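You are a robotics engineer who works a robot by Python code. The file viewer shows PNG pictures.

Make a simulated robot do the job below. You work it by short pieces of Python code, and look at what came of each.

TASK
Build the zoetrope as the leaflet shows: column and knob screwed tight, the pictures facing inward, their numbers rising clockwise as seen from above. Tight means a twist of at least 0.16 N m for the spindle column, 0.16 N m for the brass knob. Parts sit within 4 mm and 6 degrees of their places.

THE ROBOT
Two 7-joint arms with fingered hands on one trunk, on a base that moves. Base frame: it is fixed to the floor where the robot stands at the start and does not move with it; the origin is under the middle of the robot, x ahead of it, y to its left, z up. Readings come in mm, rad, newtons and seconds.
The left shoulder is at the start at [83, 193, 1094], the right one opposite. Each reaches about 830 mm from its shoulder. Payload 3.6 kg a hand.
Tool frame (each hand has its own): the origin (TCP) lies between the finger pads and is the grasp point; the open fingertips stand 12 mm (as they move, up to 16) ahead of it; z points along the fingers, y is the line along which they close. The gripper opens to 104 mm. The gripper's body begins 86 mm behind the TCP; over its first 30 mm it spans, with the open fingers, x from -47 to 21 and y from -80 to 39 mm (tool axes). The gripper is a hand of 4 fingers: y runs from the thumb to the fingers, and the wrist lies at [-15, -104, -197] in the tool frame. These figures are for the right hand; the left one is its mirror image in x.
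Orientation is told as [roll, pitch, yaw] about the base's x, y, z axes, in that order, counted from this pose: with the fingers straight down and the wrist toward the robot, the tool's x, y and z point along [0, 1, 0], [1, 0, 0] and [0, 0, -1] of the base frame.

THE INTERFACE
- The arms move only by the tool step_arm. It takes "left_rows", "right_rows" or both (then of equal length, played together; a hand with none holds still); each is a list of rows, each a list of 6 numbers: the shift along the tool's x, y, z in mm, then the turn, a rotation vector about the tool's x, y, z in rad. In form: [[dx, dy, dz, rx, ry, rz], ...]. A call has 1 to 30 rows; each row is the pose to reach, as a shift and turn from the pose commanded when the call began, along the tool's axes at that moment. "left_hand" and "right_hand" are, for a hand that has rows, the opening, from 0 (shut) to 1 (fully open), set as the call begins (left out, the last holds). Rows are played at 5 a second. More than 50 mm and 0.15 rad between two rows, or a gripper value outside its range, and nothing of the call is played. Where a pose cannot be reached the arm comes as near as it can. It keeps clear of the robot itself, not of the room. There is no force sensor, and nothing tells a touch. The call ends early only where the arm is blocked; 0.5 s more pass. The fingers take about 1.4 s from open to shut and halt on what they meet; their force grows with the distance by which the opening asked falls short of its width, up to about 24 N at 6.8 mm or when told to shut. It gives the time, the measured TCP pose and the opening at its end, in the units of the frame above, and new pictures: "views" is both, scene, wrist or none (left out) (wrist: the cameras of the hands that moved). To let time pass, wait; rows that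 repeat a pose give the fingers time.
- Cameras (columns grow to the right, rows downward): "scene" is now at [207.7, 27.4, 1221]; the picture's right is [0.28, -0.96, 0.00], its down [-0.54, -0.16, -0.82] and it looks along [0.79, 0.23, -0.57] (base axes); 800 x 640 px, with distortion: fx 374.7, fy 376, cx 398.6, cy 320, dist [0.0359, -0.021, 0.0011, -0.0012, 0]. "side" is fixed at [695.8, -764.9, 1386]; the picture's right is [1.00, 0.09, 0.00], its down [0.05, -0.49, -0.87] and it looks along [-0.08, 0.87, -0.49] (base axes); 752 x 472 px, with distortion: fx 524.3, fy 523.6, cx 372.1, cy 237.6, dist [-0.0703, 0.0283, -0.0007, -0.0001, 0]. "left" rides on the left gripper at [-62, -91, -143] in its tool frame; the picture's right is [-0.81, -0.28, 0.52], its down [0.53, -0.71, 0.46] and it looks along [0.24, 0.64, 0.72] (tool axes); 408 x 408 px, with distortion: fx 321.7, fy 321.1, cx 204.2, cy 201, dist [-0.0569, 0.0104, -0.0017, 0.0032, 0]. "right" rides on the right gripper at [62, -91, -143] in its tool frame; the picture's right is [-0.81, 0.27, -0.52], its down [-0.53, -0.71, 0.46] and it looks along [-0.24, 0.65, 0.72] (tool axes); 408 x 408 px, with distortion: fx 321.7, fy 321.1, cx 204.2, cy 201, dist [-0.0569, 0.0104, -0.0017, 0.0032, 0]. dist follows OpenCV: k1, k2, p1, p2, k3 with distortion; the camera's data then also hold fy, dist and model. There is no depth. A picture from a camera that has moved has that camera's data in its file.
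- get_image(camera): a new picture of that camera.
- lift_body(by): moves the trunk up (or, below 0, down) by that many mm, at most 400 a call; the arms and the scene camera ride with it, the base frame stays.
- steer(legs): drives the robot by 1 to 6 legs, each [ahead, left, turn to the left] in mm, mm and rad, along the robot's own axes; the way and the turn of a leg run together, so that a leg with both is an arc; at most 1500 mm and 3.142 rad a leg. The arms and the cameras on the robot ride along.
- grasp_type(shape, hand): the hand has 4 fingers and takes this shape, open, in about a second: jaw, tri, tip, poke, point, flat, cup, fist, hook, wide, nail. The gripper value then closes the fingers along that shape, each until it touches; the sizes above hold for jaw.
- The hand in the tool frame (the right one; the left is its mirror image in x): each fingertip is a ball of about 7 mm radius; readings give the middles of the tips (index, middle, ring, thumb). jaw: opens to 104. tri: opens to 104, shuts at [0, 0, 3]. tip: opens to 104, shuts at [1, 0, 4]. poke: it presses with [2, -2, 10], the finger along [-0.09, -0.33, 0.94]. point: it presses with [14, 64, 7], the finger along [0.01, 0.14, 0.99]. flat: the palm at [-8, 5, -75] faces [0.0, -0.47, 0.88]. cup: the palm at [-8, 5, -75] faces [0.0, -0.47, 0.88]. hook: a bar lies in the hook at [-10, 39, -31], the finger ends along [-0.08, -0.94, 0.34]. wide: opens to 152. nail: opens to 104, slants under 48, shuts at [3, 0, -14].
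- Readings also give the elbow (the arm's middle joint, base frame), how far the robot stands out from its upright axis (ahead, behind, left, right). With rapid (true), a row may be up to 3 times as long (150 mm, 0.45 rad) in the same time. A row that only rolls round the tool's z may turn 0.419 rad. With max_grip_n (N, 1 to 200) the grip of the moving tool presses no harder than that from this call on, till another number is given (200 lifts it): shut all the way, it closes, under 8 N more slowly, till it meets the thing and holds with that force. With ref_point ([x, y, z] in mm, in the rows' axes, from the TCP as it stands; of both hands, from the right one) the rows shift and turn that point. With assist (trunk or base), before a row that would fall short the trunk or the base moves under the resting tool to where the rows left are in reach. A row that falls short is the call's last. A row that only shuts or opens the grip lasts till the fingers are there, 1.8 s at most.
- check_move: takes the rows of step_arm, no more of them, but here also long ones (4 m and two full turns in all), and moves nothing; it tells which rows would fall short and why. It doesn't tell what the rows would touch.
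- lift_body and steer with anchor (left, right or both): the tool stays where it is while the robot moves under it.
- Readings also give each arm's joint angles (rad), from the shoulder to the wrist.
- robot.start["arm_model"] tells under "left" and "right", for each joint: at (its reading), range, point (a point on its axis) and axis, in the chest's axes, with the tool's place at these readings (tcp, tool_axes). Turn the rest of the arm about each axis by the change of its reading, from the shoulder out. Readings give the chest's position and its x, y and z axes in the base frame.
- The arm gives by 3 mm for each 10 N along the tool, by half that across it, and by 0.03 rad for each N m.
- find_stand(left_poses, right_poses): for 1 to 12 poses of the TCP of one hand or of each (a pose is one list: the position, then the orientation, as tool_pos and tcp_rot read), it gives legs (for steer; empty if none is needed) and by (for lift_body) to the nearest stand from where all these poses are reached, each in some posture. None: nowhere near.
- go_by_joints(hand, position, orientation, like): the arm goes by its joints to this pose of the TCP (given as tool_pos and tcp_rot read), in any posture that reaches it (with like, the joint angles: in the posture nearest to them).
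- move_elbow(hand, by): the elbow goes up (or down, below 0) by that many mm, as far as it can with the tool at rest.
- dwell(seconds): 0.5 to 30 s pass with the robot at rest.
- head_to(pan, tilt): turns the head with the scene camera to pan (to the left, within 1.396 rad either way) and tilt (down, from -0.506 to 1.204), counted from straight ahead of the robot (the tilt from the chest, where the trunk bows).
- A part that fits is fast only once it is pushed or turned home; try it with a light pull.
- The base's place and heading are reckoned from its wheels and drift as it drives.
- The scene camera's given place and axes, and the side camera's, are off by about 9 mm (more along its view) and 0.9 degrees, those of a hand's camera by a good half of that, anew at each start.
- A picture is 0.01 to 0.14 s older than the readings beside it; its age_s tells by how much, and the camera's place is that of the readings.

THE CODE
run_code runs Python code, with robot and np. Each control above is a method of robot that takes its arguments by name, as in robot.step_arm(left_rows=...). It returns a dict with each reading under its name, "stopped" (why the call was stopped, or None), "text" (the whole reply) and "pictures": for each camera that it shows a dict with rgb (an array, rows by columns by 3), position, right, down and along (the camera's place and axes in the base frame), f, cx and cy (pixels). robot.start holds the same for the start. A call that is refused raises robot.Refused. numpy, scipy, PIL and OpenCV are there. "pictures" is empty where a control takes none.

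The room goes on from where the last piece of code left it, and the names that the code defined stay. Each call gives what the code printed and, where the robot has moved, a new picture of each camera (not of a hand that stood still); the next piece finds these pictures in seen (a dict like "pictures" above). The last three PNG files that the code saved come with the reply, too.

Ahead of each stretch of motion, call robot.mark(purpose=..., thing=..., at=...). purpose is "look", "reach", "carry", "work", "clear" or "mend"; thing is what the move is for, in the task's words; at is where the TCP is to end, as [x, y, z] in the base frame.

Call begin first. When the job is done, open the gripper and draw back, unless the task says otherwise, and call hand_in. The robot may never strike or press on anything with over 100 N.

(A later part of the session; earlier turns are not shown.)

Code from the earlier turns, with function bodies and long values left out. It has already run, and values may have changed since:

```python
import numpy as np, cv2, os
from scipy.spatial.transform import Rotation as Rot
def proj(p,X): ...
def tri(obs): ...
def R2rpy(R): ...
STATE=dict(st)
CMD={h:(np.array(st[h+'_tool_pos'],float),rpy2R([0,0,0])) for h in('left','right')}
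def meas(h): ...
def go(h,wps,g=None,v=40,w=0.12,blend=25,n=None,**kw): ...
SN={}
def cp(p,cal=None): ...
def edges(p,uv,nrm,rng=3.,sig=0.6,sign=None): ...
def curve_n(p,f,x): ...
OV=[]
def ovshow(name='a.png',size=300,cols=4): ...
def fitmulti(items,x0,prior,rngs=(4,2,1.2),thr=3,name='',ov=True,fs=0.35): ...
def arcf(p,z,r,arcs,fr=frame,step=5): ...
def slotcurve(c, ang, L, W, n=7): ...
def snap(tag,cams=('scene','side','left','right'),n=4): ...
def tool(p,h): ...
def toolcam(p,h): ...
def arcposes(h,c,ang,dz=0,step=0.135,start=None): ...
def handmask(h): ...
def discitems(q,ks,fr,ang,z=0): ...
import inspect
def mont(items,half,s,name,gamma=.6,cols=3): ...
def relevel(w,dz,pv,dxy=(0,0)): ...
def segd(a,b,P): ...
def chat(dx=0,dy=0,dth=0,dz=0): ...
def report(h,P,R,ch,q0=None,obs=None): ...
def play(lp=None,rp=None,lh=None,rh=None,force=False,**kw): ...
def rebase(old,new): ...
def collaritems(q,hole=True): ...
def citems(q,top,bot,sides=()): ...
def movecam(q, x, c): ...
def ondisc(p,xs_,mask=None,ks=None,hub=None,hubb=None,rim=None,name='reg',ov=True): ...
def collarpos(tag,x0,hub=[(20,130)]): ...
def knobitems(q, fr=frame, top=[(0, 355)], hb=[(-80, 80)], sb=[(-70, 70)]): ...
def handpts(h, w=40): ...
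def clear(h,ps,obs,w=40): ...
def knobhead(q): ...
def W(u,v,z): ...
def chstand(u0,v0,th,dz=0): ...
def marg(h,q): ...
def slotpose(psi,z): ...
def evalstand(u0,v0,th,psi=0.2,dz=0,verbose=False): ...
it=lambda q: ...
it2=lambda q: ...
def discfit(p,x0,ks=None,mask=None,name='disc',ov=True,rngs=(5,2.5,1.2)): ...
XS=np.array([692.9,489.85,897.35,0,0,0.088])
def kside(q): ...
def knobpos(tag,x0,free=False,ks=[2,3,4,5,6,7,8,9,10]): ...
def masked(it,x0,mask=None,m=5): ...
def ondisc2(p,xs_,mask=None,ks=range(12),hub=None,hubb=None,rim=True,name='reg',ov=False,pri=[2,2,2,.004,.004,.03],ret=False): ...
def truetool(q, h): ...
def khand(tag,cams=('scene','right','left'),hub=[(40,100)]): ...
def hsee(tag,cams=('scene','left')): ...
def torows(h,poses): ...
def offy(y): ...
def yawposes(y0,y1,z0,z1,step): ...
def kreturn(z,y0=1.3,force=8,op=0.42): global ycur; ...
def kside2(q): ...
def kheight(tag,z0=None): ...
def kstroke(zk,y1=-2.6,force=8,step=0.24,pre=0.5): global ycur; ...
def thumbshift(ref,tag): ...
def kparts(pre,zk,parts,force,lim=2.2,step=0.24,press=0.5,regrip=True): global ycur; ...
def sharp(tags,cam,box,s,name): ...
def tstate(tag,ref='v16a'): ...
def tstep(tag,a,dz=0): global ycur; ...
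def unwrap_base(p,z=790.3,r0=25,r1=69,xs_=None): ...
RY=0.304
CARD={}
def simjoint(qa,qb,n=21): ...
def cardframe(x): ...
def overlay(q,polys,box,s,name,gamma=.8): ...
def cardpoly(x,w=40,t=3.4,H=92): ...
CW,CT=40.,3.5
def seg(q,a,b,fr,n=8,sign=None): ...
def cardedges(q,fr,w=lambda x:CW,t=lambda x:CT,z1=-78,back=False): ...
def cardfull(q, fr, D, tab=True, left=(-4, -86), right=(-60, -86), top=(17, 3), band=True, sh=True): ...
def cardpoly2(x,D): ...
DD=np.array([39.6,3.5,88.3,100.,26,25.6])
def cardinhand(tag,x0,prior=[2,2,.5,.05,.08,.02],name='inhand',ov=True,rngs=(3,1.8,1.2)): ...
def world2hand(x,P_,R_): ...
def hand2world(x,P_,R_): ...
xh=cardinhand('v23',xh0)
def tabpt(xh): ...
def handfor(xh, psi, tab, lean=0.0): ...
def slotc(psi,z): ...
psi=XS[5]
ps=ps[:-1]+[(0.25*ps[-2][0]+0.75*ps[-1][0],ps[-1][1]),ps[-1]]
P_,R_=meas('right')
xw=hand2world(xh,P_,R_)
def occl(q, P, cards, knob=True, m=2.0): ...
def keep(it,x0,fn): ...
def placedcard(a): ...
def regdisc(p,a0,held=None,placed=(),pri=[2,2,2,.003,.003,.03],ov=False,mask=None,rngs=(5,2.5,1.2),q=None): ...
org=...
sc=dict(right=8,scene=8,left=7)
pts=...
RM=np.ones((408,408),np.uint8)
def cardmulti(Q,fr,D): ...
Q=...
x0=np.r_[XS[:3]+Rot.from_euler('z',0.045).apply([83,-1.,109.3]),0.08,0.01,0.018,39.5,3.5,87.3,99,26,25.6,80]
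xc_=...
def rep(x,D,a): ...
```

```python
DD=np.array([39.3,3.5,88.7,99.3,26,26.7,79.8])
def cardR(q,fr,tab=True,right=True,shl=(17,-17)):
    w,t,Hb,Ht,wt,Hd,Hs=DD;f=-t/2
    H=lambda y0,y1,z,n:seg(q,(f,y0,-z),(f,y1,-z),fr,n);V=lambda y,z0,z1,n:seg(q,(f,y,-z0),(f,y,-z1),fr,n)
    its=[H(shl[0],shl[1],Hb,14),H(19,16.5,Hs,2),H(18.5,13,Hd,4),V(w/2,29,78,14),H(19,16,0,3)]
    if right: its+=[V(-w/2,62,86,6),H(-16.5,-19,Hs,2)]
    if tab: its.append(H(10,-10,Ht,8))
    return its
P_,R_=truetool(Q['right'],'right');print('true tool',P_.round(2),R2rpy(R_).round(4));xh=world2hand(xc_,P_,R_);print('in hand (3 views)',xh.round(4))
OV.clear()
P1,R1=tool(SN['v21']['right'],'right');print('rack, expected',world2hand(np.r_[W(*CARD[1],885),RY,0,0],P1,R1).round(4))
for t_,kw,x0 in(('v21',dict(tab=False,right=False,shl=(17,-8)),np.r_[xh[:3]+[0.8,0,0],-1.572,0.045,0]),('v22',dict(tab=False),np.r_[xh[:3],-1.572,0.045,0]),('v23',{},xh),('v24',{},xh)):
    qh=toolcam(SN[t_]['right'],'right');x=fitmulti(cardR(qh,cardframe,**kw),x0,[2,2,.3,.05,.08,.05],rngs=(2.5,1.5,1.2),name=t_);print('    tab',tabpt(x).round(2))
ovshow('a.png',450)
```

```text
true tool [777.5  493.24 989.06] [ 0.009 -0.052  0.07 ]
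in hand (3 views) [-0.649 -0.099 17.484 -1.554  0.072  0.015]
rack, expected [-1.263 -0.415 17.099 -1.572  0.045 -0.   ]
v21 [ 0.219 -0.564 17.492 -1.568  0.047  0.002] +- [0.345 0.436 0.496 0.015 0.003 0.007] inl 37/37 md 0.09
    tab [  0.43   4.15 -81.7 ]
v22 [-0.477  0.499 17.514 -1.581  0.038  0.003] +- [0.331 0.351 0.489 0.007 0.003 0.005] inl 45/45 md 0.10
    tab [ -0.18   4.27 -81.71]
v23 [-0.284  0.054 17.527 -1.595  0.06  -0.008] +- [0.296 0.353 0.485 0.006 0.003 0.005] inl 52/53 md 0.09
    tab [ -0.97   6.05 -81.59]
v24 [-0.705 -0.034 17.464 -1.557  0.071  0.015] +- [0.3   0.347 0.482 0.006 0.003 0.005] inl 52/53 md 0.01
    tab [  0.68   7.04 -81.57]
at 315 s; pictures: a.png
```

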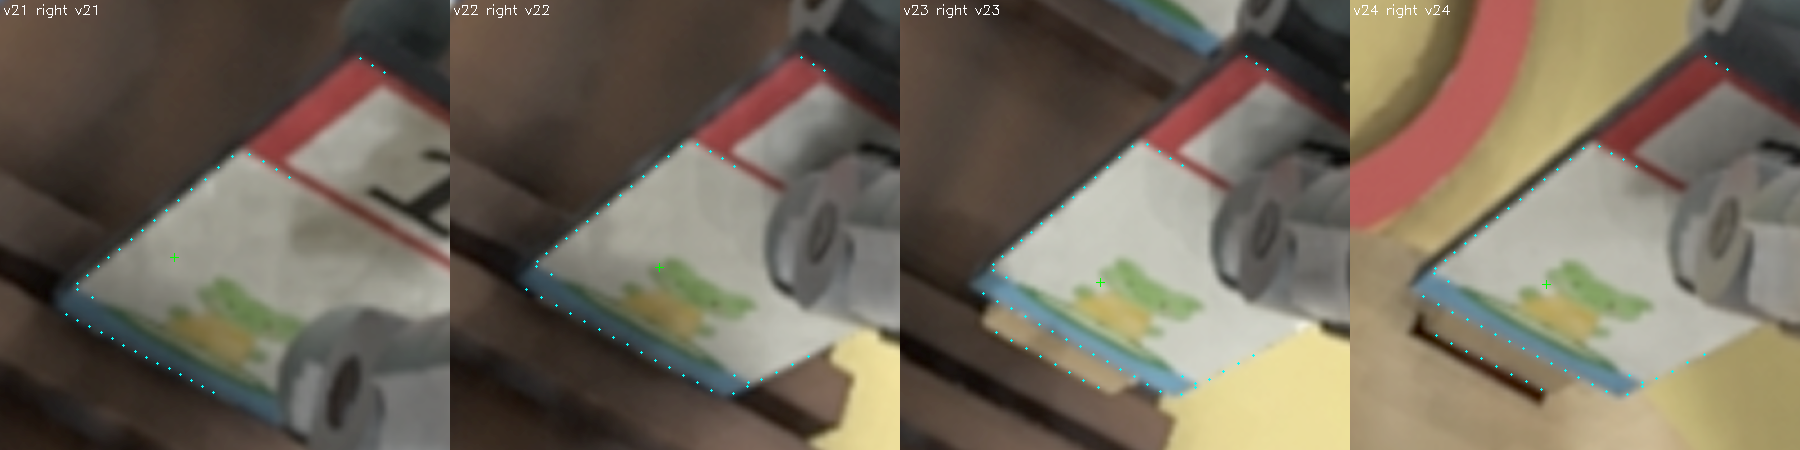

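```python
CT=3.5
def measure(tag,a,xh,placed,ov=True,take=True):
    # a: expected angle of the target slot (k=0). returns card in world (disc at its nominal place), true tool pose, slot angle, card in hand
    if take: snap(tag,('scene','left','right'))
    S=SN[tag];qh=toolcam(S['right'],'right');xh1=fitmulti(cardR(qh,cardframe,tab=False),xh,[2,2,.3,.05,.08,.05],rngs=(4,2.2,1.2),name='inhand',ov=False)
    P_,R_=tool(S['right'],'right');xw=hand2world(xh1,P_,R_);ang=[]
    for c_ in('left','scene'):
        _,x=regdisc(S[c_],a,xw,placed,pri=[2,2,2,.003,.003,.06]);ang.append(x[5])
    a=a+np.mean(ang)
    Q={c_:regdisc(S[c_],a,xw,placed,mask=RM if c_=='right' else None,pri=[2,2,2,.003,.003,.004],ov=ov)[0] for c_ in('scene','left','right')}
    P_,R_=truetool(Q['right'],'right');xw=hand2world(xh1,P_,R_)
    cards=[placedcard(a+k*np.pi/6) for k in placed]
    its=[keep(i,xw,lambda q,P:occl(q,P,cards)&(P[:,2]>897.8)) for i in cardmulti(Q,cardframe,lambda x:DD)];its=[i for i in its if i]
    x=fitmulti(its,xw,[1,1,1,.03,.03,.03],rngs=(2,1.2),name='card',ov=ov);print('  disc angle %.4f'%a,np.round(ang,4));rep(xw,DD,a);tb=rep(x,DD,a)
    if ov: ovshow('a.png',420,3)
    return x,(P_,R_),a,world2hand(x,P_,R_),tb
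def correct(true,xh,a,h,gain=1.0,dr=0.,dt=0.):
    tg=handfor(xh,a,slotc(a,897.35+h)+Rot.from_euler('z',a).apply([dr,dt,0]));pc,Rc_=CMD['right'];return (pc+(tg[0]-true[0]),(tg[1]@true[1].T)@Rc_)
aS=0.045;tg=correct((P_,R_),xh,aS,2.2);print(tg[0]-CMD['right'][0],R2rpy(tg[1]))
go('right',[tg],n=3)
xw,true,aS,xh,tb=measure('v25',aS,xh,[])
```

```text
[ 0.462  0.834 -7.667] [-0.014 -0.068  0.028]
right pos [778.7 494.5 980.5] rpy [-0.016 -0.066  0.033] err [-0.  -0.5  0.1] [-0.002  0.001  0.004] w 0.2 q [ 2.21  0.11 -1.43  1.38  0.89 -1.69  1.45]
inhand [ 1.638  0.369 17.672 -1.584  0.071 -0.002] +- [0.531 0.621 0.749 0.015 0.005 0.011] inl 31/45 md 0.29
reg left [ 0.736  0.497  1.497  0.002  0.002 -0.   ] +- [0.13  0.117 0.177 0.001 0.001 0.001] inl 336/347 md 0.09
reg scene [ 0.039 -0.    -0.035  0.001  0.002  0.   ] +- [0.251 0.114 0.244 0.001 0.001 0.001] inl 345/365 md 0.10
reg scene [ 0.042 -0.    -0.035  0.001  0.002  0.   ] +- [0.251 0.114 0.243 0.001 0.001 0.001] inl 346/365 md 0.10
reg left [ 0.734  0.499  1.5    0.002  0.002 -0.   ] +- [0.129 0.116 0.176 0.001 0.001 0.001] inl 336/347 md 0.09
reg right [ 0.375  0.534  0.915 -0.001  0.001 -0.001] +- [0.196 0.126 0.55  0.004 0.005 0.002] inl 99/101 md 0.11
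card [775.981 495.978 997.843   0.007   0.001  -0.017] +- [0.41  0.281 0.241 0.007 0.004 0.006] inl 99/139 md 0.18
  disc angle 0.0451 [-0.     0.001]
  tab radial,tangential,height [-0.49  0.61  0.62] yaw,lean,roll [-0.026  0.004 -0.016]
  tab radial,tangential,height [-0.93  0.65  1.21] yaw,lean,roll [-0.038  0.001 -0.018]
at 316 s; pictures: scene, right, side, a.png
```

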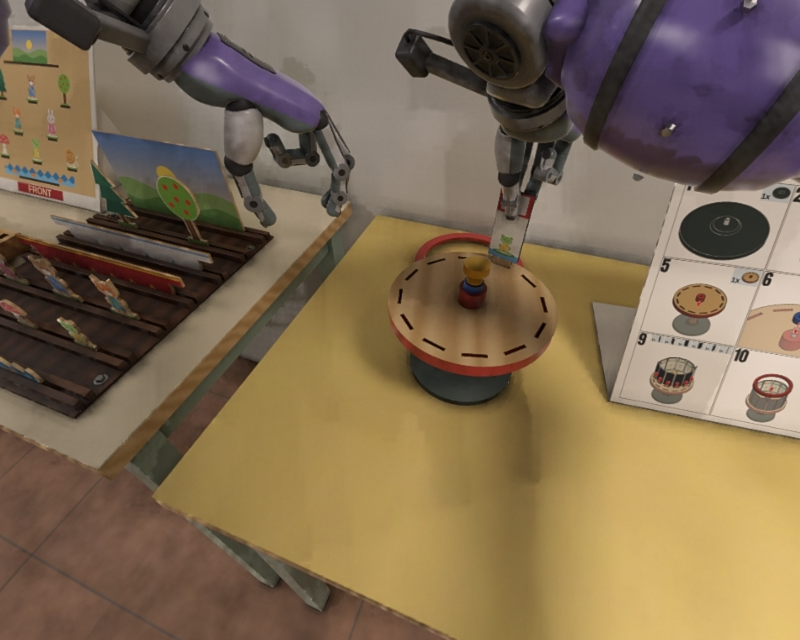

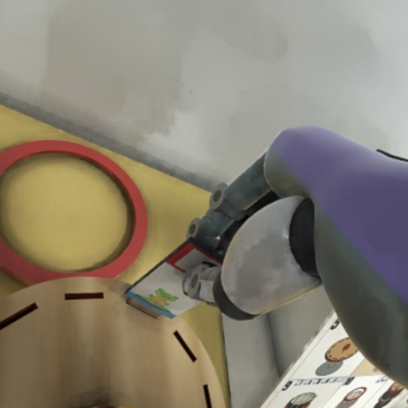

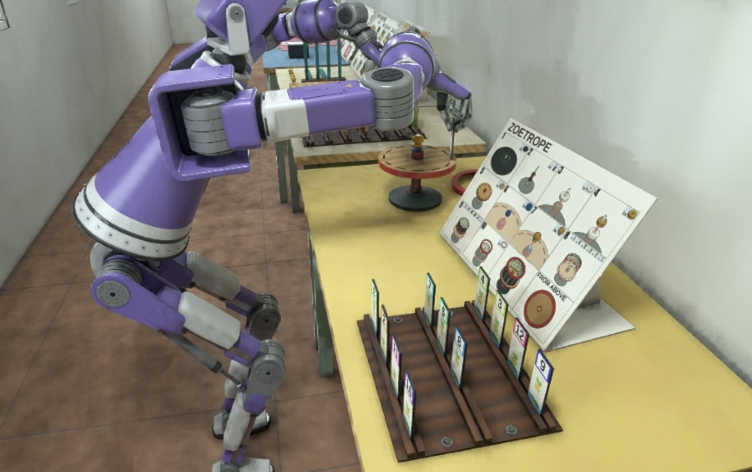

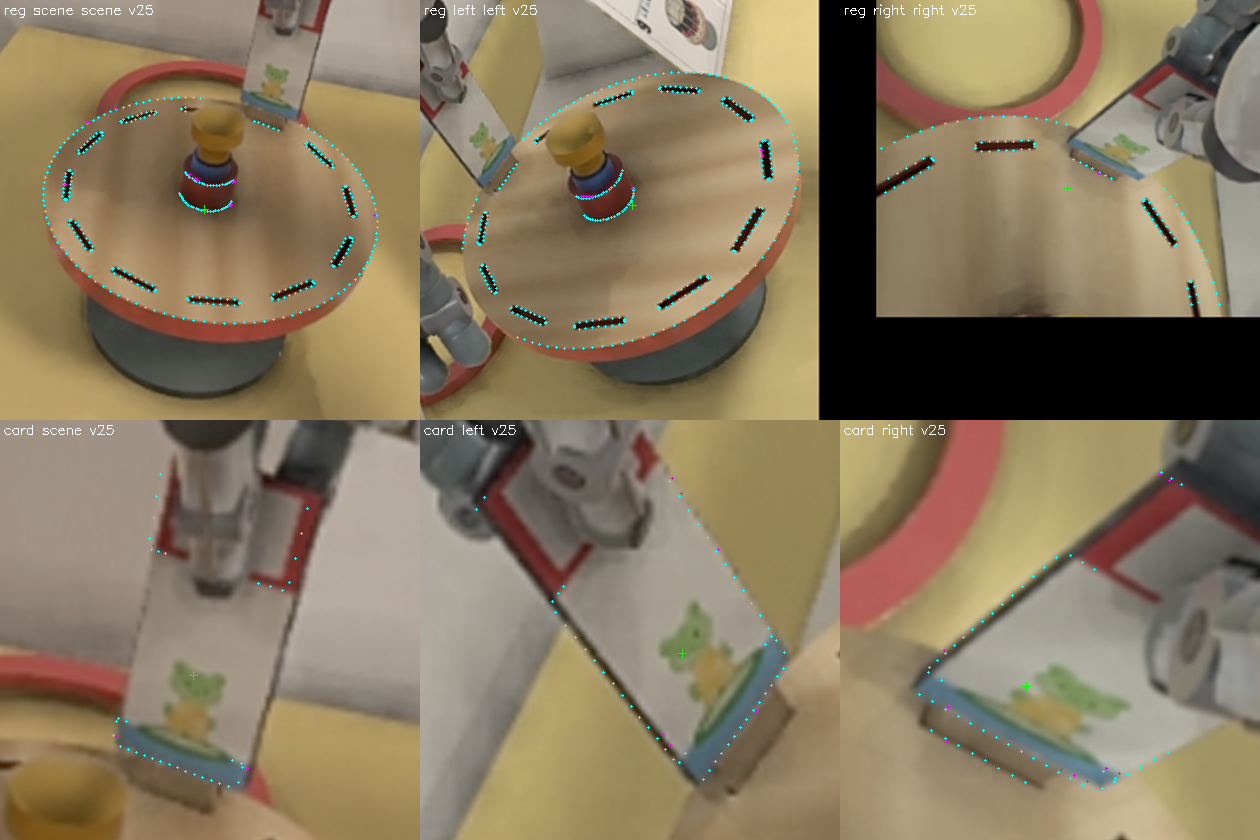

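```python
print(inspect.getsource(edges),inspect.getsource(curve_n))
mont([('v25',c_,slotc(aS,903)) for c_ in('right','left','scene')],28,10,'a.png',gamma=.8)
for t_ in('v24',):
    P_,R_=truetool(Q['right'],'right');c,R=cardframe(xc_)
    for c_ in Q:
        col=lambda y,z:Q[c_]['rgb'][tuple(np.round(proj(Q[c_],(c+R@np.array([-1.75,y,-z]))[None])[0][::-1]).astype(int))]
        print(c_,'white',col(12,55),'blue',col(17,84),'tab',col(0,94),'band',col(17,15))
```

```text
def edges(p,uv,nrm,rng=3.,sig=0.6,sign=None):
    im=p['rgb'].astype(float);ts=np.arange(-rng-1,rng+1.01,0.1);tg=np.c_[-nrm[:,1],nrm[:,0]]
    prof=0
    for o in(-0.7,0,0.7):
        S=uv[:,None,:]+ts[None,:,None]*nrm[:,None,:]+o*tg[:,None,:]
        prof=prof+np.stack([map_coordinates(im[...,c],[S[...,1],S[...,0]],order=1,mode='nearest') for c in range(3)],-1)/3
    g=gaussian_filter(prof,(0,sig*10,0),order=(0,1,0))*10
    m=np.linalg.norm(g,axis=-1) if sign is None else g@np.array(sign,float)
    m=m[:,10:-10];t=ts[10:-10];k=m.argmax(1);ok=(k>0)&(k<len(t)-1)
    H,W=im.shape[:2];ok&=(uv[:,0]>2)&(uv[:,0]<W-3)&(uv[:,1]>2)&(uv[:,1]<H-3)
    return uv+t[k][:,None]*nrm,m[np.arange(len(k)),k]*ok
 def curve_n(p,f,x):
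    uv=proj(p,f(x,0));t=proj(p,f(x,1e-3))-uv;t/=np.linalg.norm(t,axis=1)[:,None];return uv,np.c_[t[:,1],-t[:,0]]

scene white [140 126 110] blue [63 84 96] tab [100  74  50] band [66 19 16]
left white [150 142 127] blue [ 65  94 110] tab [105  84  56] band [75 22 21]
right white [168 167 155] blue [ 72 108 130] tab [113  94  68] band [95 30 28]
at 316 s; pictures: a.png
```

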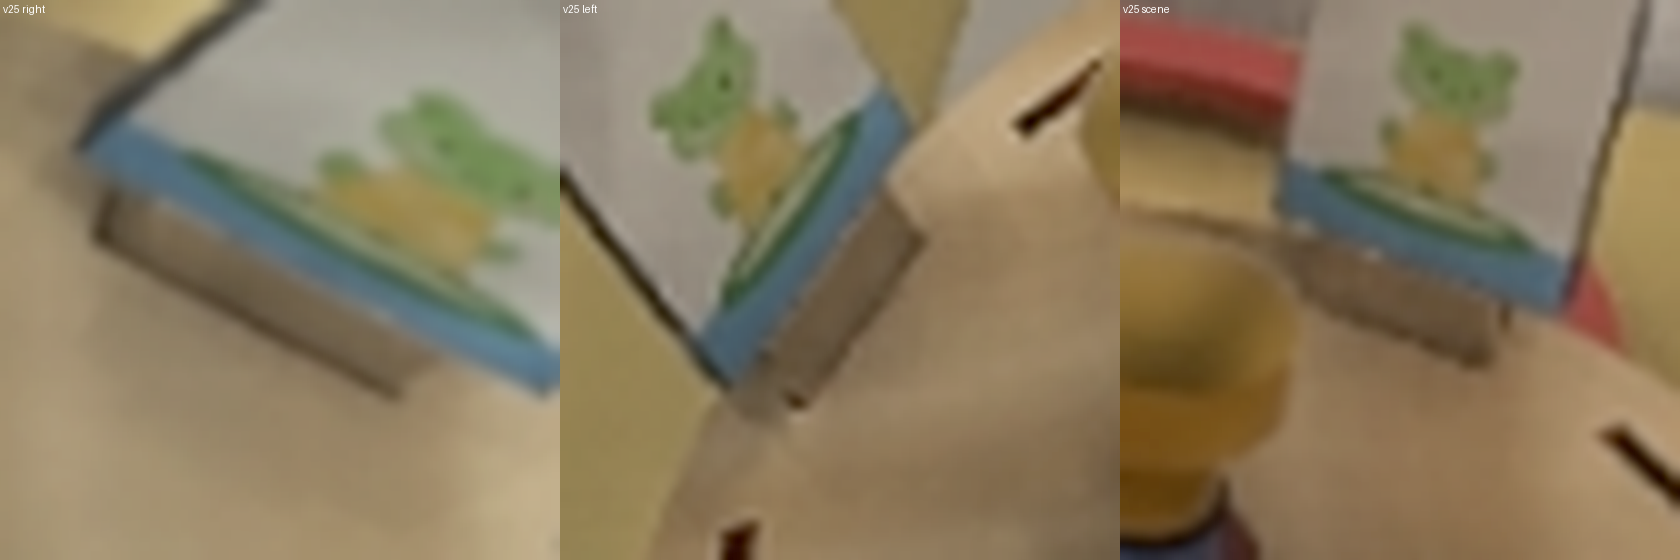

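```python
SG=dict(sh=(-.7,0,.7),hs=(.8,.55,.2),dk=(-.58,-.58,-.58),br=(.58,.58,.58),rb=(0,0,-1.),inb=(-.7,0,.7),outb=(.7,0,-.7))
def cardmulti(Q,fr,D=None,tab=False):
    w,t,Hb,Ht,wt,Hd,Hs=DD;f=-t/2;its=[]
    for c_,q in Q.items():
        H=lambda y0,y1,z,n,s:seg(q,(f,y0,-z),(f,y1,-z),fr,n)+(SG[s],)
        V=lambda y,z0,z1,n,s:seg(q,(f,y,-z0),(f,y,-z1),fr,n)+(SG[s],)
        its+=[H(17,-17,Hb,14,'sh'),H(18.6,16.5,Hs,2,'hs'),H(-16.5,-18.6,Hs,2,'hs'),H(18.5,14,Hd,3,'dk')]
        if c_=='right': its+=[V(w/2,29,77,14,'br'),V(-w/2,62,77,4,'rb'),V(-w/2,82,87,2,'outb'),H(19,16,0,3,'dk')]
        if c_=='scene': its+=[V(-w/2,30,77,8,'dk'),V(-w/2,82,86,2,'outb'),V(w/2,82,86,2,'inb'),H(-12,-18.5,Hd,3,'dk')]
        if c_=='left': its+=[V(w/2,29,77,14,'br'),V(-w/2,40,77,10,'rb'),V(-w/2,82,87,2,'outb'),H(19,16,0,2,'dk')]
    return its
def inhand(tag,xh,ov=False,rngs=(5,2.5,1.2)):
    qh=toolcam(SN[tag]['right'],'right');return fitmulti(cardmulti(dict(right=qh),cardframe),xh,[2,2,.3,.05,.08,.05],rngs=rngs,name='inhand',ov=ov)
def measure(tag,a,xh,placed,ov=True,take=True,low=False):
    if take: snap(tag,('scene','left','right'))
    S=SN[tag];xh1=inhand(tag,xh);P_,R_=tool(S['right'],'right');xw=hand2world(xh1,P_,R_);ang=[];pl=list(placed)
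    def reg(c_,a,**k):
        q=cp(S[c_]);c=XS[:3].copy();fr=lambda x:(c+x[:3],Rot.from_rotvec(x[3:6]).as_matrix());z=np.zeros(6);mask={'right':RM,'left':handmask('left'),'scene':None}[c_]
        cards=[placedcard(a+k_*np.pi/6) for k_ in pl]+[xw]
        its=discitems(q,[k_ for k_ in range(12) if k_ not in pl and not(low and k_==0)],fr,lambda x:a)+[arcf(q,0,98,[(0,357)],fr,3)]
        its=[keep(masked(i,z,mask),z,lambda q,P:occl(q,P,cards)) for i in its]
        if c_!='right':
            for zz,ar in((0,75),(20,60)): its.append(keep(masked(arcf(q,zz,15.95,[(-ar,ar)],fr,6),z,mask),z,lambda q,P:occl(q,P,cards,False)))
        x=fitmulti([i for i in its if i],z,k['pri'],name='reg '+c_,rngs=(5,2.5,1.2),ov=k.get('ov',False));return movecam(q,x,c),x
    ang=[reg(c_,a,pri=[2,2,2,.003,.003,.06])[1][5] for c_ in('left','scene')];a=a+np.mean(ang)
    Q={c_:reg(c_,a,pri=[2,2,2,.003,.003,.004],ov=ov)[0] for c_ in('scene','left','right')}
    P_,R_=truetool(Q['right'],'right');xw=hand2world(xh1,P_,R_);cards=[placedcard(a+k*np.pi/6) for k in pl]
    its=[keep(i,xw,lambda q,P:occl(q,P,cards)&(P[:,2]>897.8)) for i in cardmulti(Q,cardframe)];its=[i for i in its if i]
    x=fitmulti(its,xw,[1,1,1,.03,.03,.03],rngs=(2,1.2),name='card',ov=ov);print('  disc angle %.4f'%a,np.round(ang,4));rep(xw,DD,a);tb=rep(x,DD,a)
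    if ov: ovshow('a.png',420,3)
    return x,(P_,R_),a,world2hand(x,P_,R_),tb
xh=np.array([-0.649,-0.099,17.484,-1.554,0.072,0.015]);OV.clear()
measure('v24',0.045,xh,[],ov=False,take=False)
xw,true,aS,xh,tb=measure('v25',0.045,xh,[],take=False,low=True)
```

```text
inhand [-0.732  0.    17.463 -1.557  0.07   0.016] +- [0.309 0.355 0.483 0.007 0.003 0.005] inl 44/44 md 0.07
reg left [0.655 0.547 1.471 0.002 0.002 0.   ] +- [0.128 0.112 0.173 0.001 0.001 0.001] inl 345/354 md 0.10
reg scene [ 0.031 -0.075 -0.043  0.001  0.002 -0.   ] +- [0.244 0.11  0.238 0.001 0.001 0.001] inl 357/374 md 0.10
reg scene [ 0.028 -0.077 -0.041  0.001  0.002 -0.   ] +- [0.244 0.11  0.238 0.001 0.001 0.001] inl 357/374 md 0.10
reg left [0.658 0.547 1.471 0.002 0.002 0.   ] +- [0.128 0.112 0.173 0.001 0.001 0.001] inl 345/354 md 0.10
reg right [-1.484  0.058 -0.568  0.    -0.    -0.001] +- [0.203 0.133 0.535 0.004 0.005 0.002] inl 94/95 md 0.10
card [ 776.691  492.411 1006.516    0.087    0.018    0.023] +- [0.241 0.222 0.18  0.005 0.003 0.004] inl 124/129 md 0.09
  disc angle 0.0450 [ 0. -0.]
  tab radial,tangential,height [-2.01  0.98  9.79] yaw,lean,roll [0.04  0.018 0.023]
  tab radial,tangential,height [-2.1   1.03  9.91] yaw,lean,roll [0.042 0.018 0.023]
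inhand [-0.791 -0.099 17.438 -1.557  0.071  0.015] +- [0.316 0.362 0.491 0.007 0.003 0.005] inl 44/44 md 0.09
reg left [ 0.747  0.495  1.499  0.002  0.002 -0.   ] +- [0.13  0.117 0.178 0.001 0.001 0.001] inl 331/341 md 0.09
reg scene [ 0.063  0.009 -0.041  0.001  0.002  0.001] +- [0.25  0.114 0.243 0.001 0.001 0.001] inl 341/359 md 0.10
reg scene [ 0.068  0.012 -0.049  0.001  0.002  0.   ] +- [0.25  0.114 0.243 0.001 0.001 0.001] inl 340/359 md 0.10
reg left [ 0.744  0.495  1.498  0.002  0.002 -0.   ] +- [0.13  0.117 0.177 0.001 0.001 0.001] inl 331/341 md 0.10
reg right [ 0.424  0.501  0.841 -0.     0.001 -0.001] +- [0.203 0.125 0.532 0.004 0.005 0.002] inl 93/94 md 0.10
card [777.031 493.443 997.301   0.048   0.004   0.001] +- [0.282 0.257 0.195 0.005 0.003 0.004] inl 124/129 md 0.10
  disc angle 0.0452 [-0.     0.001]
  tab radial,tangential,height [-0.12 -0.31  0.47] yaw,lean,roll [ 0.001  0.005 -0.001]
  tab radial,tangential,height [-0.21 -0.16  0.65] yaw,lean,roll [0.003 0.004 0.001]
at 316 s; pictures: a.png
```

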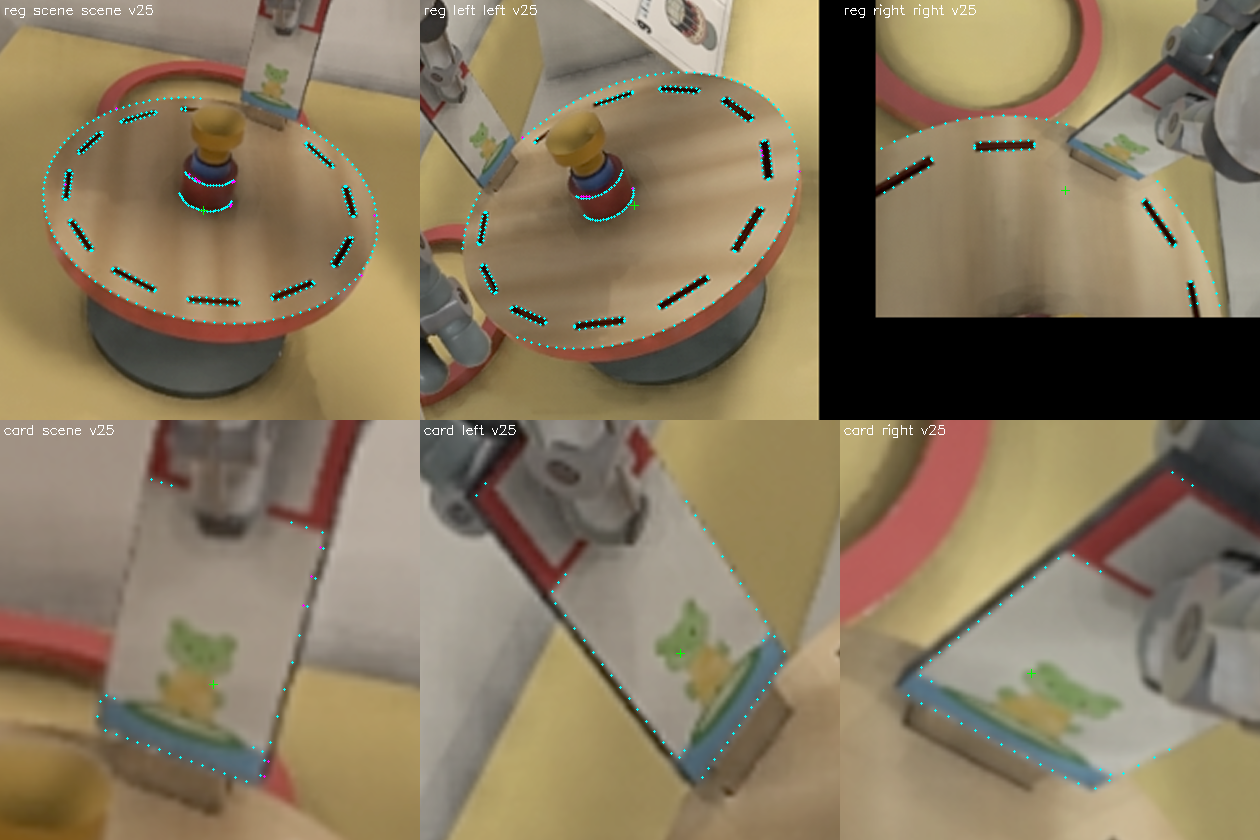

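```python
import io,contextlib
def quiet(f,*a,**k):
    b=io.StringIO()
    with contextlib.redirect_stdout(b): r=f(*a,**k)
    print('\n'.join(l for l in b.getvalue().split('\n') if l.startswith('  ') or l.startswith('card') or l.startswith('inhand')));return r
def nudge(d,a,n=2):
    p,R=CMD['right'];dv=Rot.from_euler('z',a).apply(d);play(rp=[(p+np.r_[dv[:2],dv[2]*(i+1)/n],R) for i in range(n)])
nudge([0.15,0.25,-3.5],aS)
xw,true,aS,xh,tb=quiet(measure,'v26',aS,xh,[],low=True,ov=False);mont([('v26',c_,slotc(aS,903)) for c_ in('right','left','scene')],28,10,'a.png',gamma=.8)
```

```text
right pos [778.7 495.1 975.7] rpy [-0.016 -0.066  0.033] err [-0.2 -0.2 -1.2] [-0.002  0.001  0.004] w 0.1 q [ 2.2   0.11 -1.44  1.38  0.88 -1.68  1.45]
inhand [-0.798 -0.189 17.577 -1.551  0.079  0.018] +- [0.313 0.363 0.495 0.007 0.003 0.005] inl 44/44 md 0.09
card [777.967 494.141 993.476   0.053   0.013   0.002] +- [0.252 0.254 0.201 0.005 0.003 0.004] inl 119/124 md 0.10
  disc angle 0.0461 [0.001 0.001]
  tab radial,tangential,height [-0.11  0.5  -3.13] yaw,lean,roll [0.007 0.013 0.001]
  tab radial,tangential,height [-0.09  0.53 -3.17] yaw,lean,roll [0.007 0.013 0.002]
at 317 s; pictures: scene, right, side, a.png
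```

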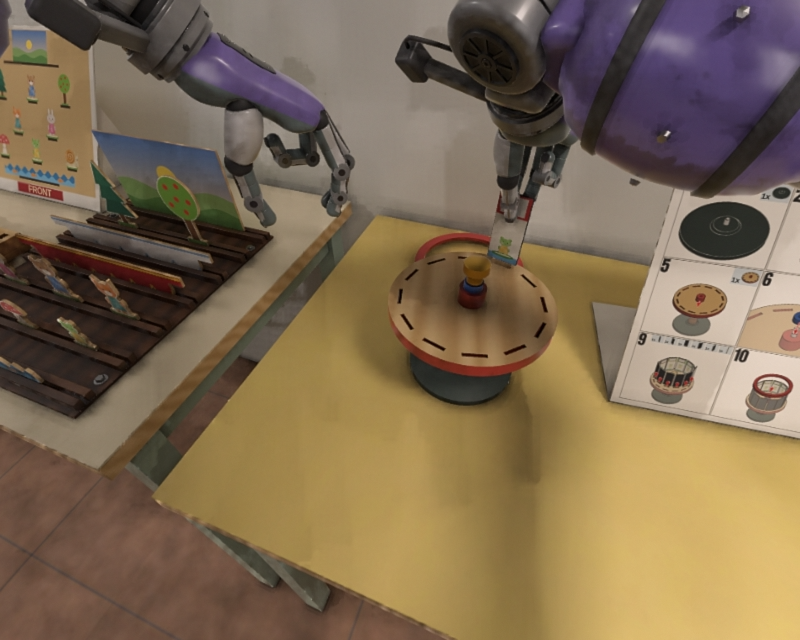

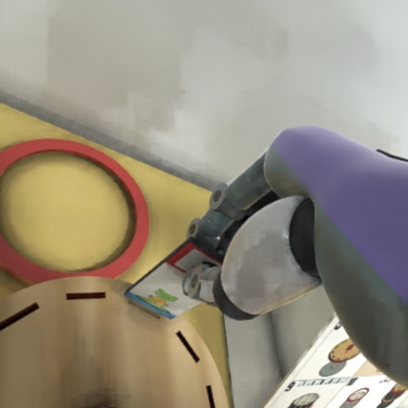

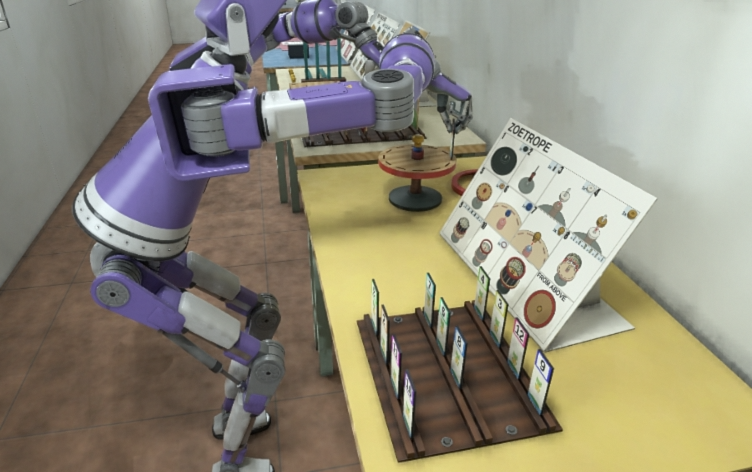

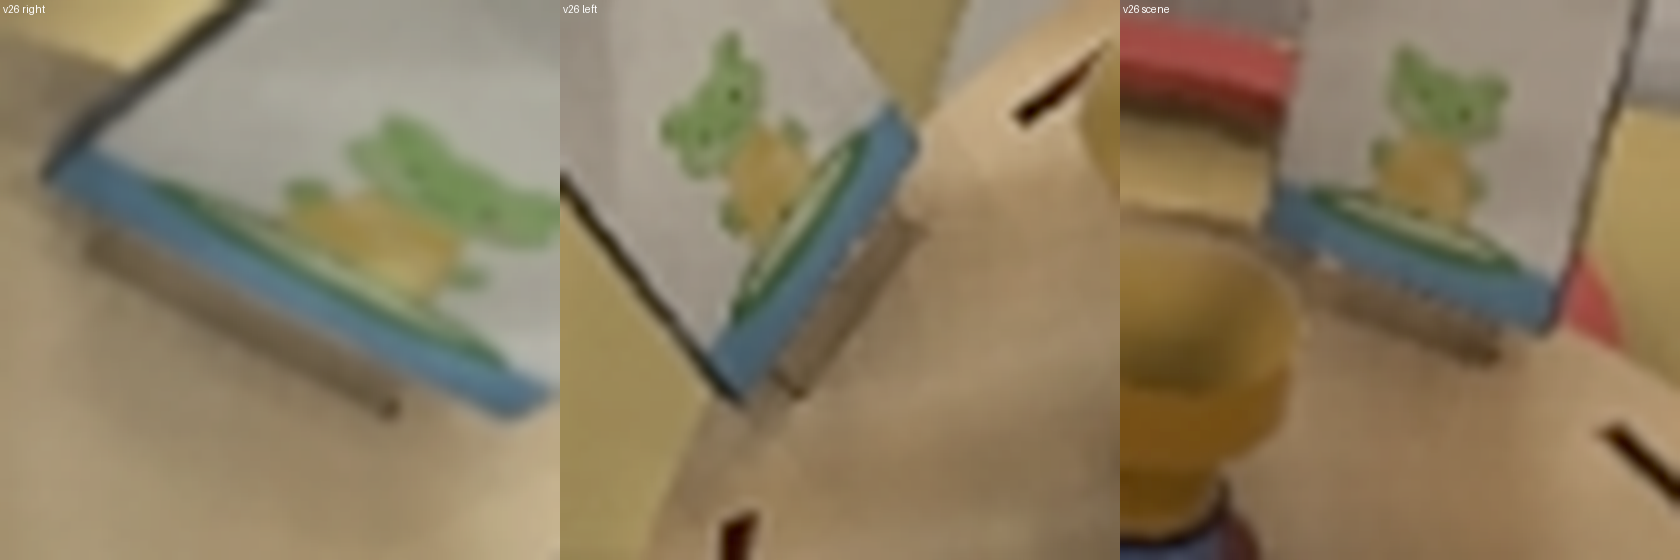

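```python
nudge([-0.8,-0.3,-8.6],aS,3)
xw,true,aS,xh,tb=quiet(measure,'v27',aS,xh,[],low=True,ov=False);mont([('v27',c_,slotc(aS,903)) for c_ in('right','left','scene')],28,10,'a.png',gamma=.8)
print(true[0]-CMD['right'][0]);discfit(SN['v27']['left'],XS,ks=range(1,11),ov=False);discfit(SN['v25']['left'],XS,ks=range(1,11),ov=False)
```

```text
right pos [778.4 494.5 969.3] rpy [-0.016 -0.066  0.033] err [ 0.3 -0.5  1. ] [-0.002  0.001  0.004] w 0.1 q [ 2.19  0.11 -1.44  1.38  0.87 -1.68  1.46]
inhand [-0.89  -0.228 17.439 -1.548  0.076  0.02 ] +- [0.328 0.408 0.556 0.008 0.003 0.006] inl 43/44 md 0.09
card [777.356 494.5   986.548   0.058   0.008   0.003] +- [0.346 0.278 0.311 0.007 0.004 0.005] inl 82/87 md 0.13
  disc angle 0.0518 [0.006 0.005]
  tab radial,tangential,height [ -0.19   0.59 -10.21] yaw,lean,roll [0.004 0.009 0.004]
  tab radial,tangential,height [ -0.22   0.56 -10.1 ] yaw,lean,roll [0.006 0.008 0.003]
[0.3   0.164 0.736]
disc left [693.724 490.419 899.005   0.002   0.006   0.052] +- [0.16  0.133 0.207 0.001 0.002 0.001] inl 198/200 md 0.08
disc left [693.616 490.324 898.861   0.001   0.002   0.044] +- [0.16  0.137 0.21  0.001 0.002 0.001] inl 198/200 md 0.09
at 317 s; pictures: scene, right, side, a.png
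```

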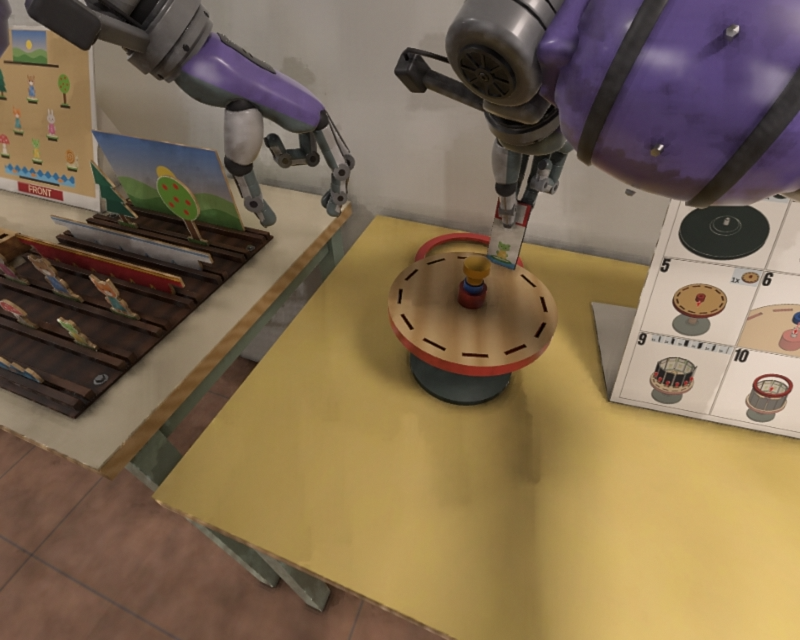

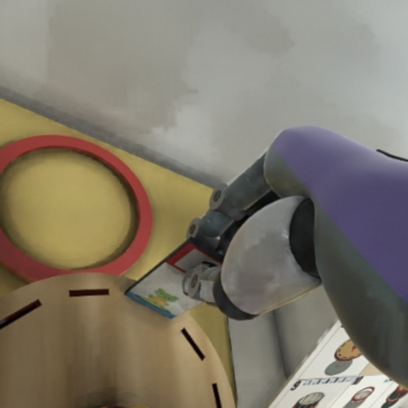

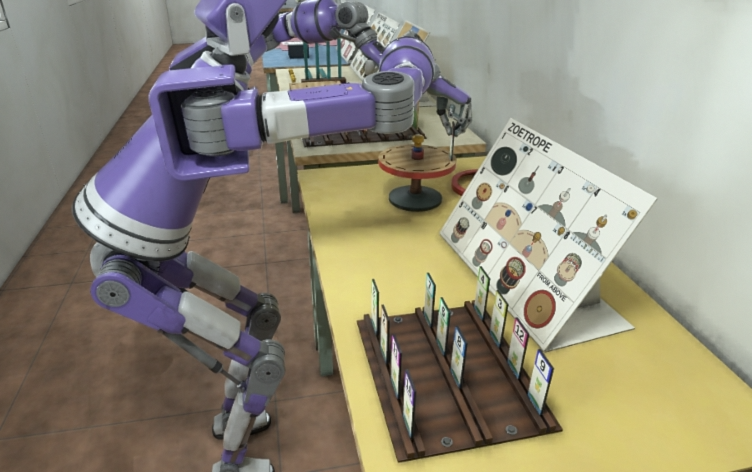

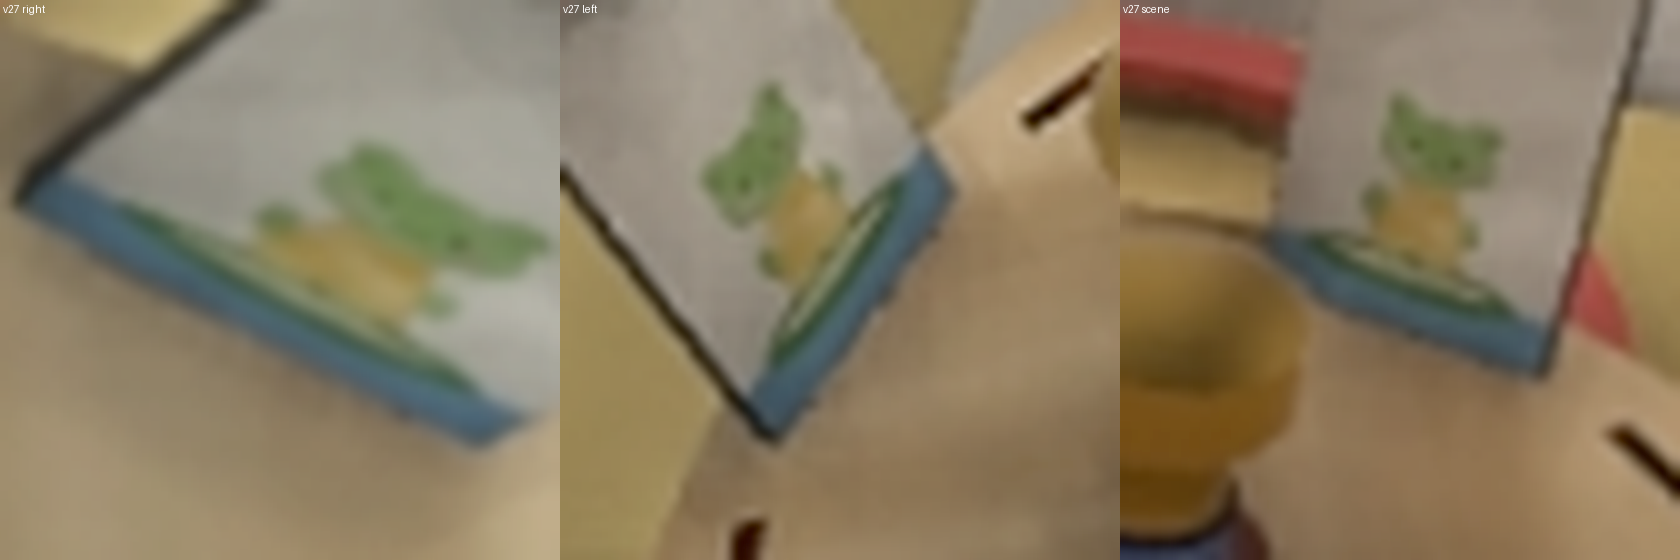

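```python
robot.mark(purpose='work',thing='card 1',at=[778,494,969])
p,R=CMD['right'];play(rp=[(p+np.array([0,0,-1.2]),R)]*2)
xw,true,aS,xh,tb=quiet(measure,'v28',aS,xh,[],low=True,ov=False);print(true[0]-CMD['right'][0]);discfit(SN['v28']['left'],XS,ks=range(1,11),ov=False)
p,R=CMD['right'];play(rp=[(p+np.array([0,0,2.5]),R),(p+np.array([0,0,5.0]),R)])
xw,true,aS,xh,tb=quiet(measure,'v29',aS,xh,[],low=True,ov=False);print(true[0]-CMD['right'][0]);discfit(SN['v29']['left'],XS,ks=range(1,11),ov=False)
mont([(t_,c_,slotc(aS,903)) for t_ in('v28','v29') for c_ in('right','left','scene')],26,9,'a.png',gamma=.8)
```

```text
right pos [778.3 495.5 968.4] rpy [-0.016 -0.066  0.033] err [0.2 0.5 1.3] [-0.002  0.001  0.004] w 0.1 q [ 2.19  0.11 -1.44  1.38  0.87 -1.68  1.46]
inhand [-0.879 -0.227 17.451 -1.548  0.077  0.019] +- [0.345 0.432 0.564 0.01  0.003 0.006] inl 42/44 md 0.09
card [776.448 494.751 986.582   0.062  -0.001   0.002] +- [0.388 0.307 0.341 0.008 0.004 0.005] inl 79/83 md 0.20
  disc angle 0.0535 [0.002 0.002]
  tab radial,tangential,height [ -0.09   0.51 -10.29] yaw,lean,roll [ 0.002 -0.002  0.002]
  tab radial,tangential,height [ -0.23   0.61 -10.07] yaw,lean,roll [ 0.009 -0.001  0.002]
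[-0.43   0.354  1.864]
disc left [693.505 490.383 899.078   0.001   0.015   0.053] +- [0.168 0.141 0.218 0.001 0.002 0.001] inl 198/200 md 0.09
right pos [778.7 495.  972.2] rpy [-0.016 -0.066  0.033] err [0.6 0.  0.1] [-0.002  0.001  0.004] w 1.2 q [ 2.19  0.11 -1.44  1.38  0.88 -1.68  1.45]
inhand [-0.939  0.278 17.676 -1.566  0.074  0.017] +- [0.322 0.374 0.487 0.008 0.003 0.006] inl 41/44 md 0.10
card [777.261 494.412 989.13    0.043   0.009   0.002] +- [0.283 0.252 0.226 0.007 0.003 0.004] inl 118/123 md 0.10
  disc angle 0.0506 [-0.003 -0.003]
  tab radial,tangential,height [-0.35  0.48 -7.48] yaw,lean,roll [-0.013  0.007  0.002]
  tab radial,tangential,height [-0.4   0.54 -7.52] yaw,lean,roll [-0.008  0.009  0.002]
[ 0.492  0.159 -0.536]
disc left [693.401 490.37  898.911   0.001   0.002   0.05 ] +- [0.164 0.142 0.215 0.001 0.002 0.001] inl 199/200 md 0.08
at 319 s; pictures: scene, side, a.png
```

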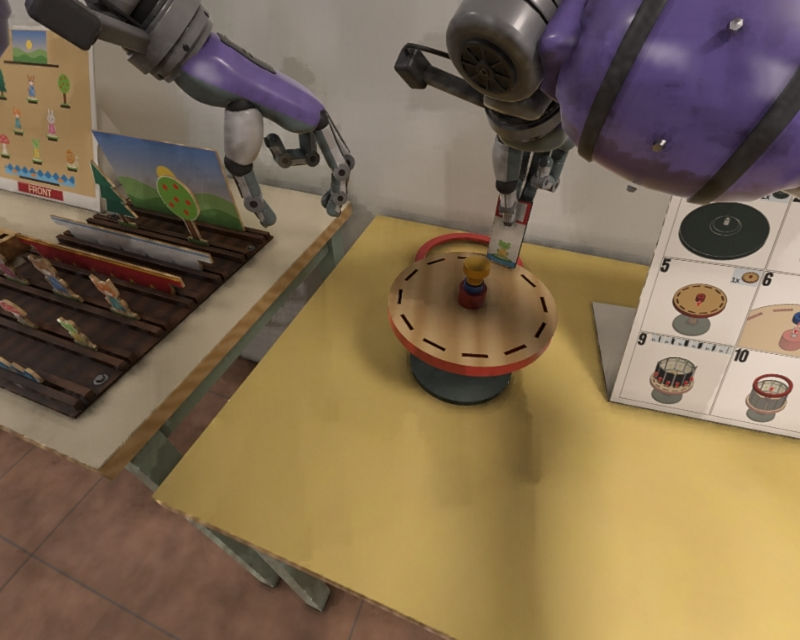

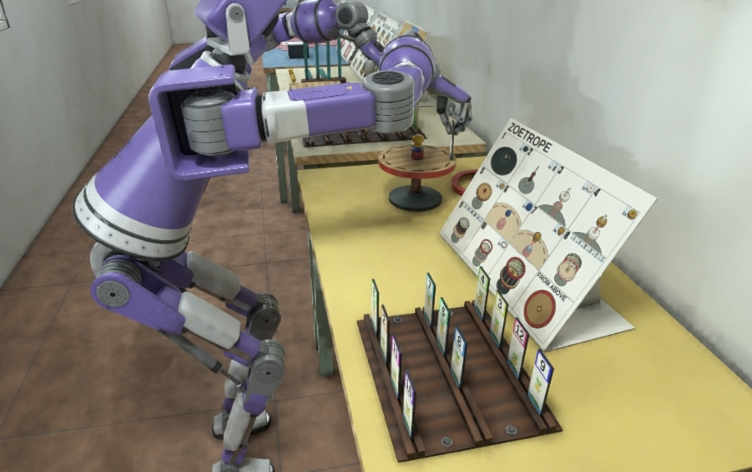

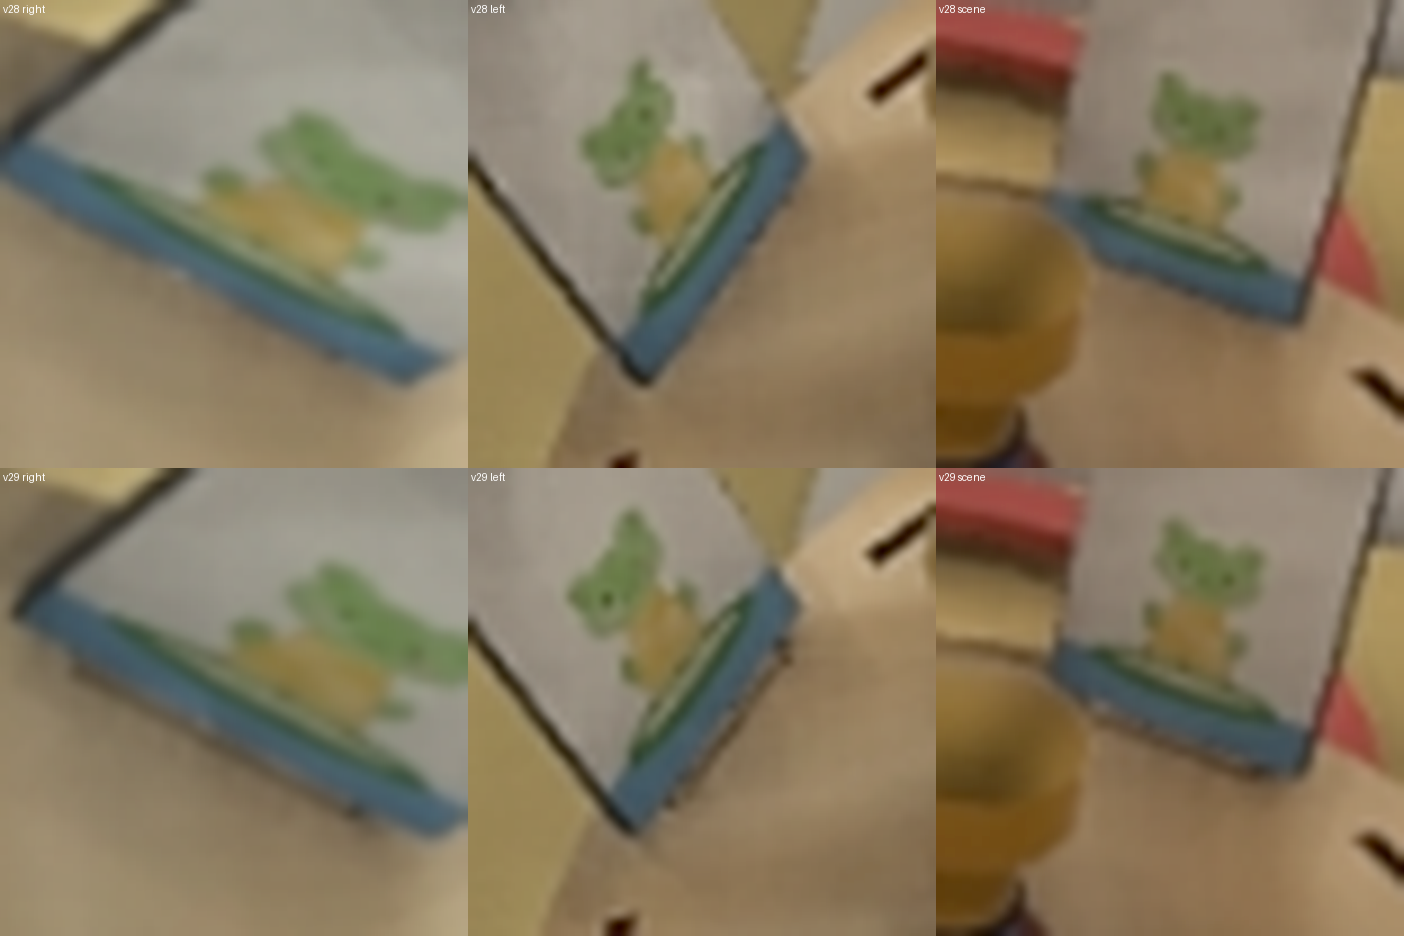

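```python
A0=0.05
def index(true,a,dz=0.):
    off=CMD['right'][0]-true[0];p,R=CMD['right'];st=(p+np.array([0,0,dz]),R)
    return arcposes('right',XS[:2]+off[:2],A0+np.pi/6-a+0.003,0,0.12,start=st)
p,R=CMD['right']
ps=[(p+np.array([0,0,-2.5]),R),(p+np.array([0,0,-4.2]),R),(p+np.array([0,0,-4.2]),R)]+index(true,aS,-2.9)
play(rp=ps)
xw,true,a1,xh,tb=quiet(measure,'v30',A0+np.pi/6,xh,[],low=True,ov=True);print(true[0]-CMD['right'][0])
```

```text
right pos [763.7 536.4 968.9] rpy [-0.01  -0.066  0.555] err [-0.1 -0.9 -0.3] [0.003 0.003 0.001] w 1.5 q [ 2.15  0.15 -1.4   1.41  0.95 -1.37  1.02]
inhand [-1.098  0.696 17.612 -1.556  0.059  0.004] +- [0.329 0.369 0.487 0.008 0.003 0.006] inl 40/44 md 0.08
card [762.223 535.133 986.798   0.573  -0.006  -0.006] +- [0.34  0.236 0.287 0.006 0.003 0.005] inl 97/115 md 0.10
  disc angle 0.5657 [-0.008 -0.007]
  tab radial,tangential,height [-0.62  0.48 -9.58] yaw,lean,roll [ 0.005 -0.008 -0.006]
  tab radial,tangential,height [-0.58  0.45 -9.85] yaw,lean,roll [ 0.007 -0.006 -0.006]
[-0.711 -0.44   0.352]
at 321 s; pictures: scene, right, side, a.png
```

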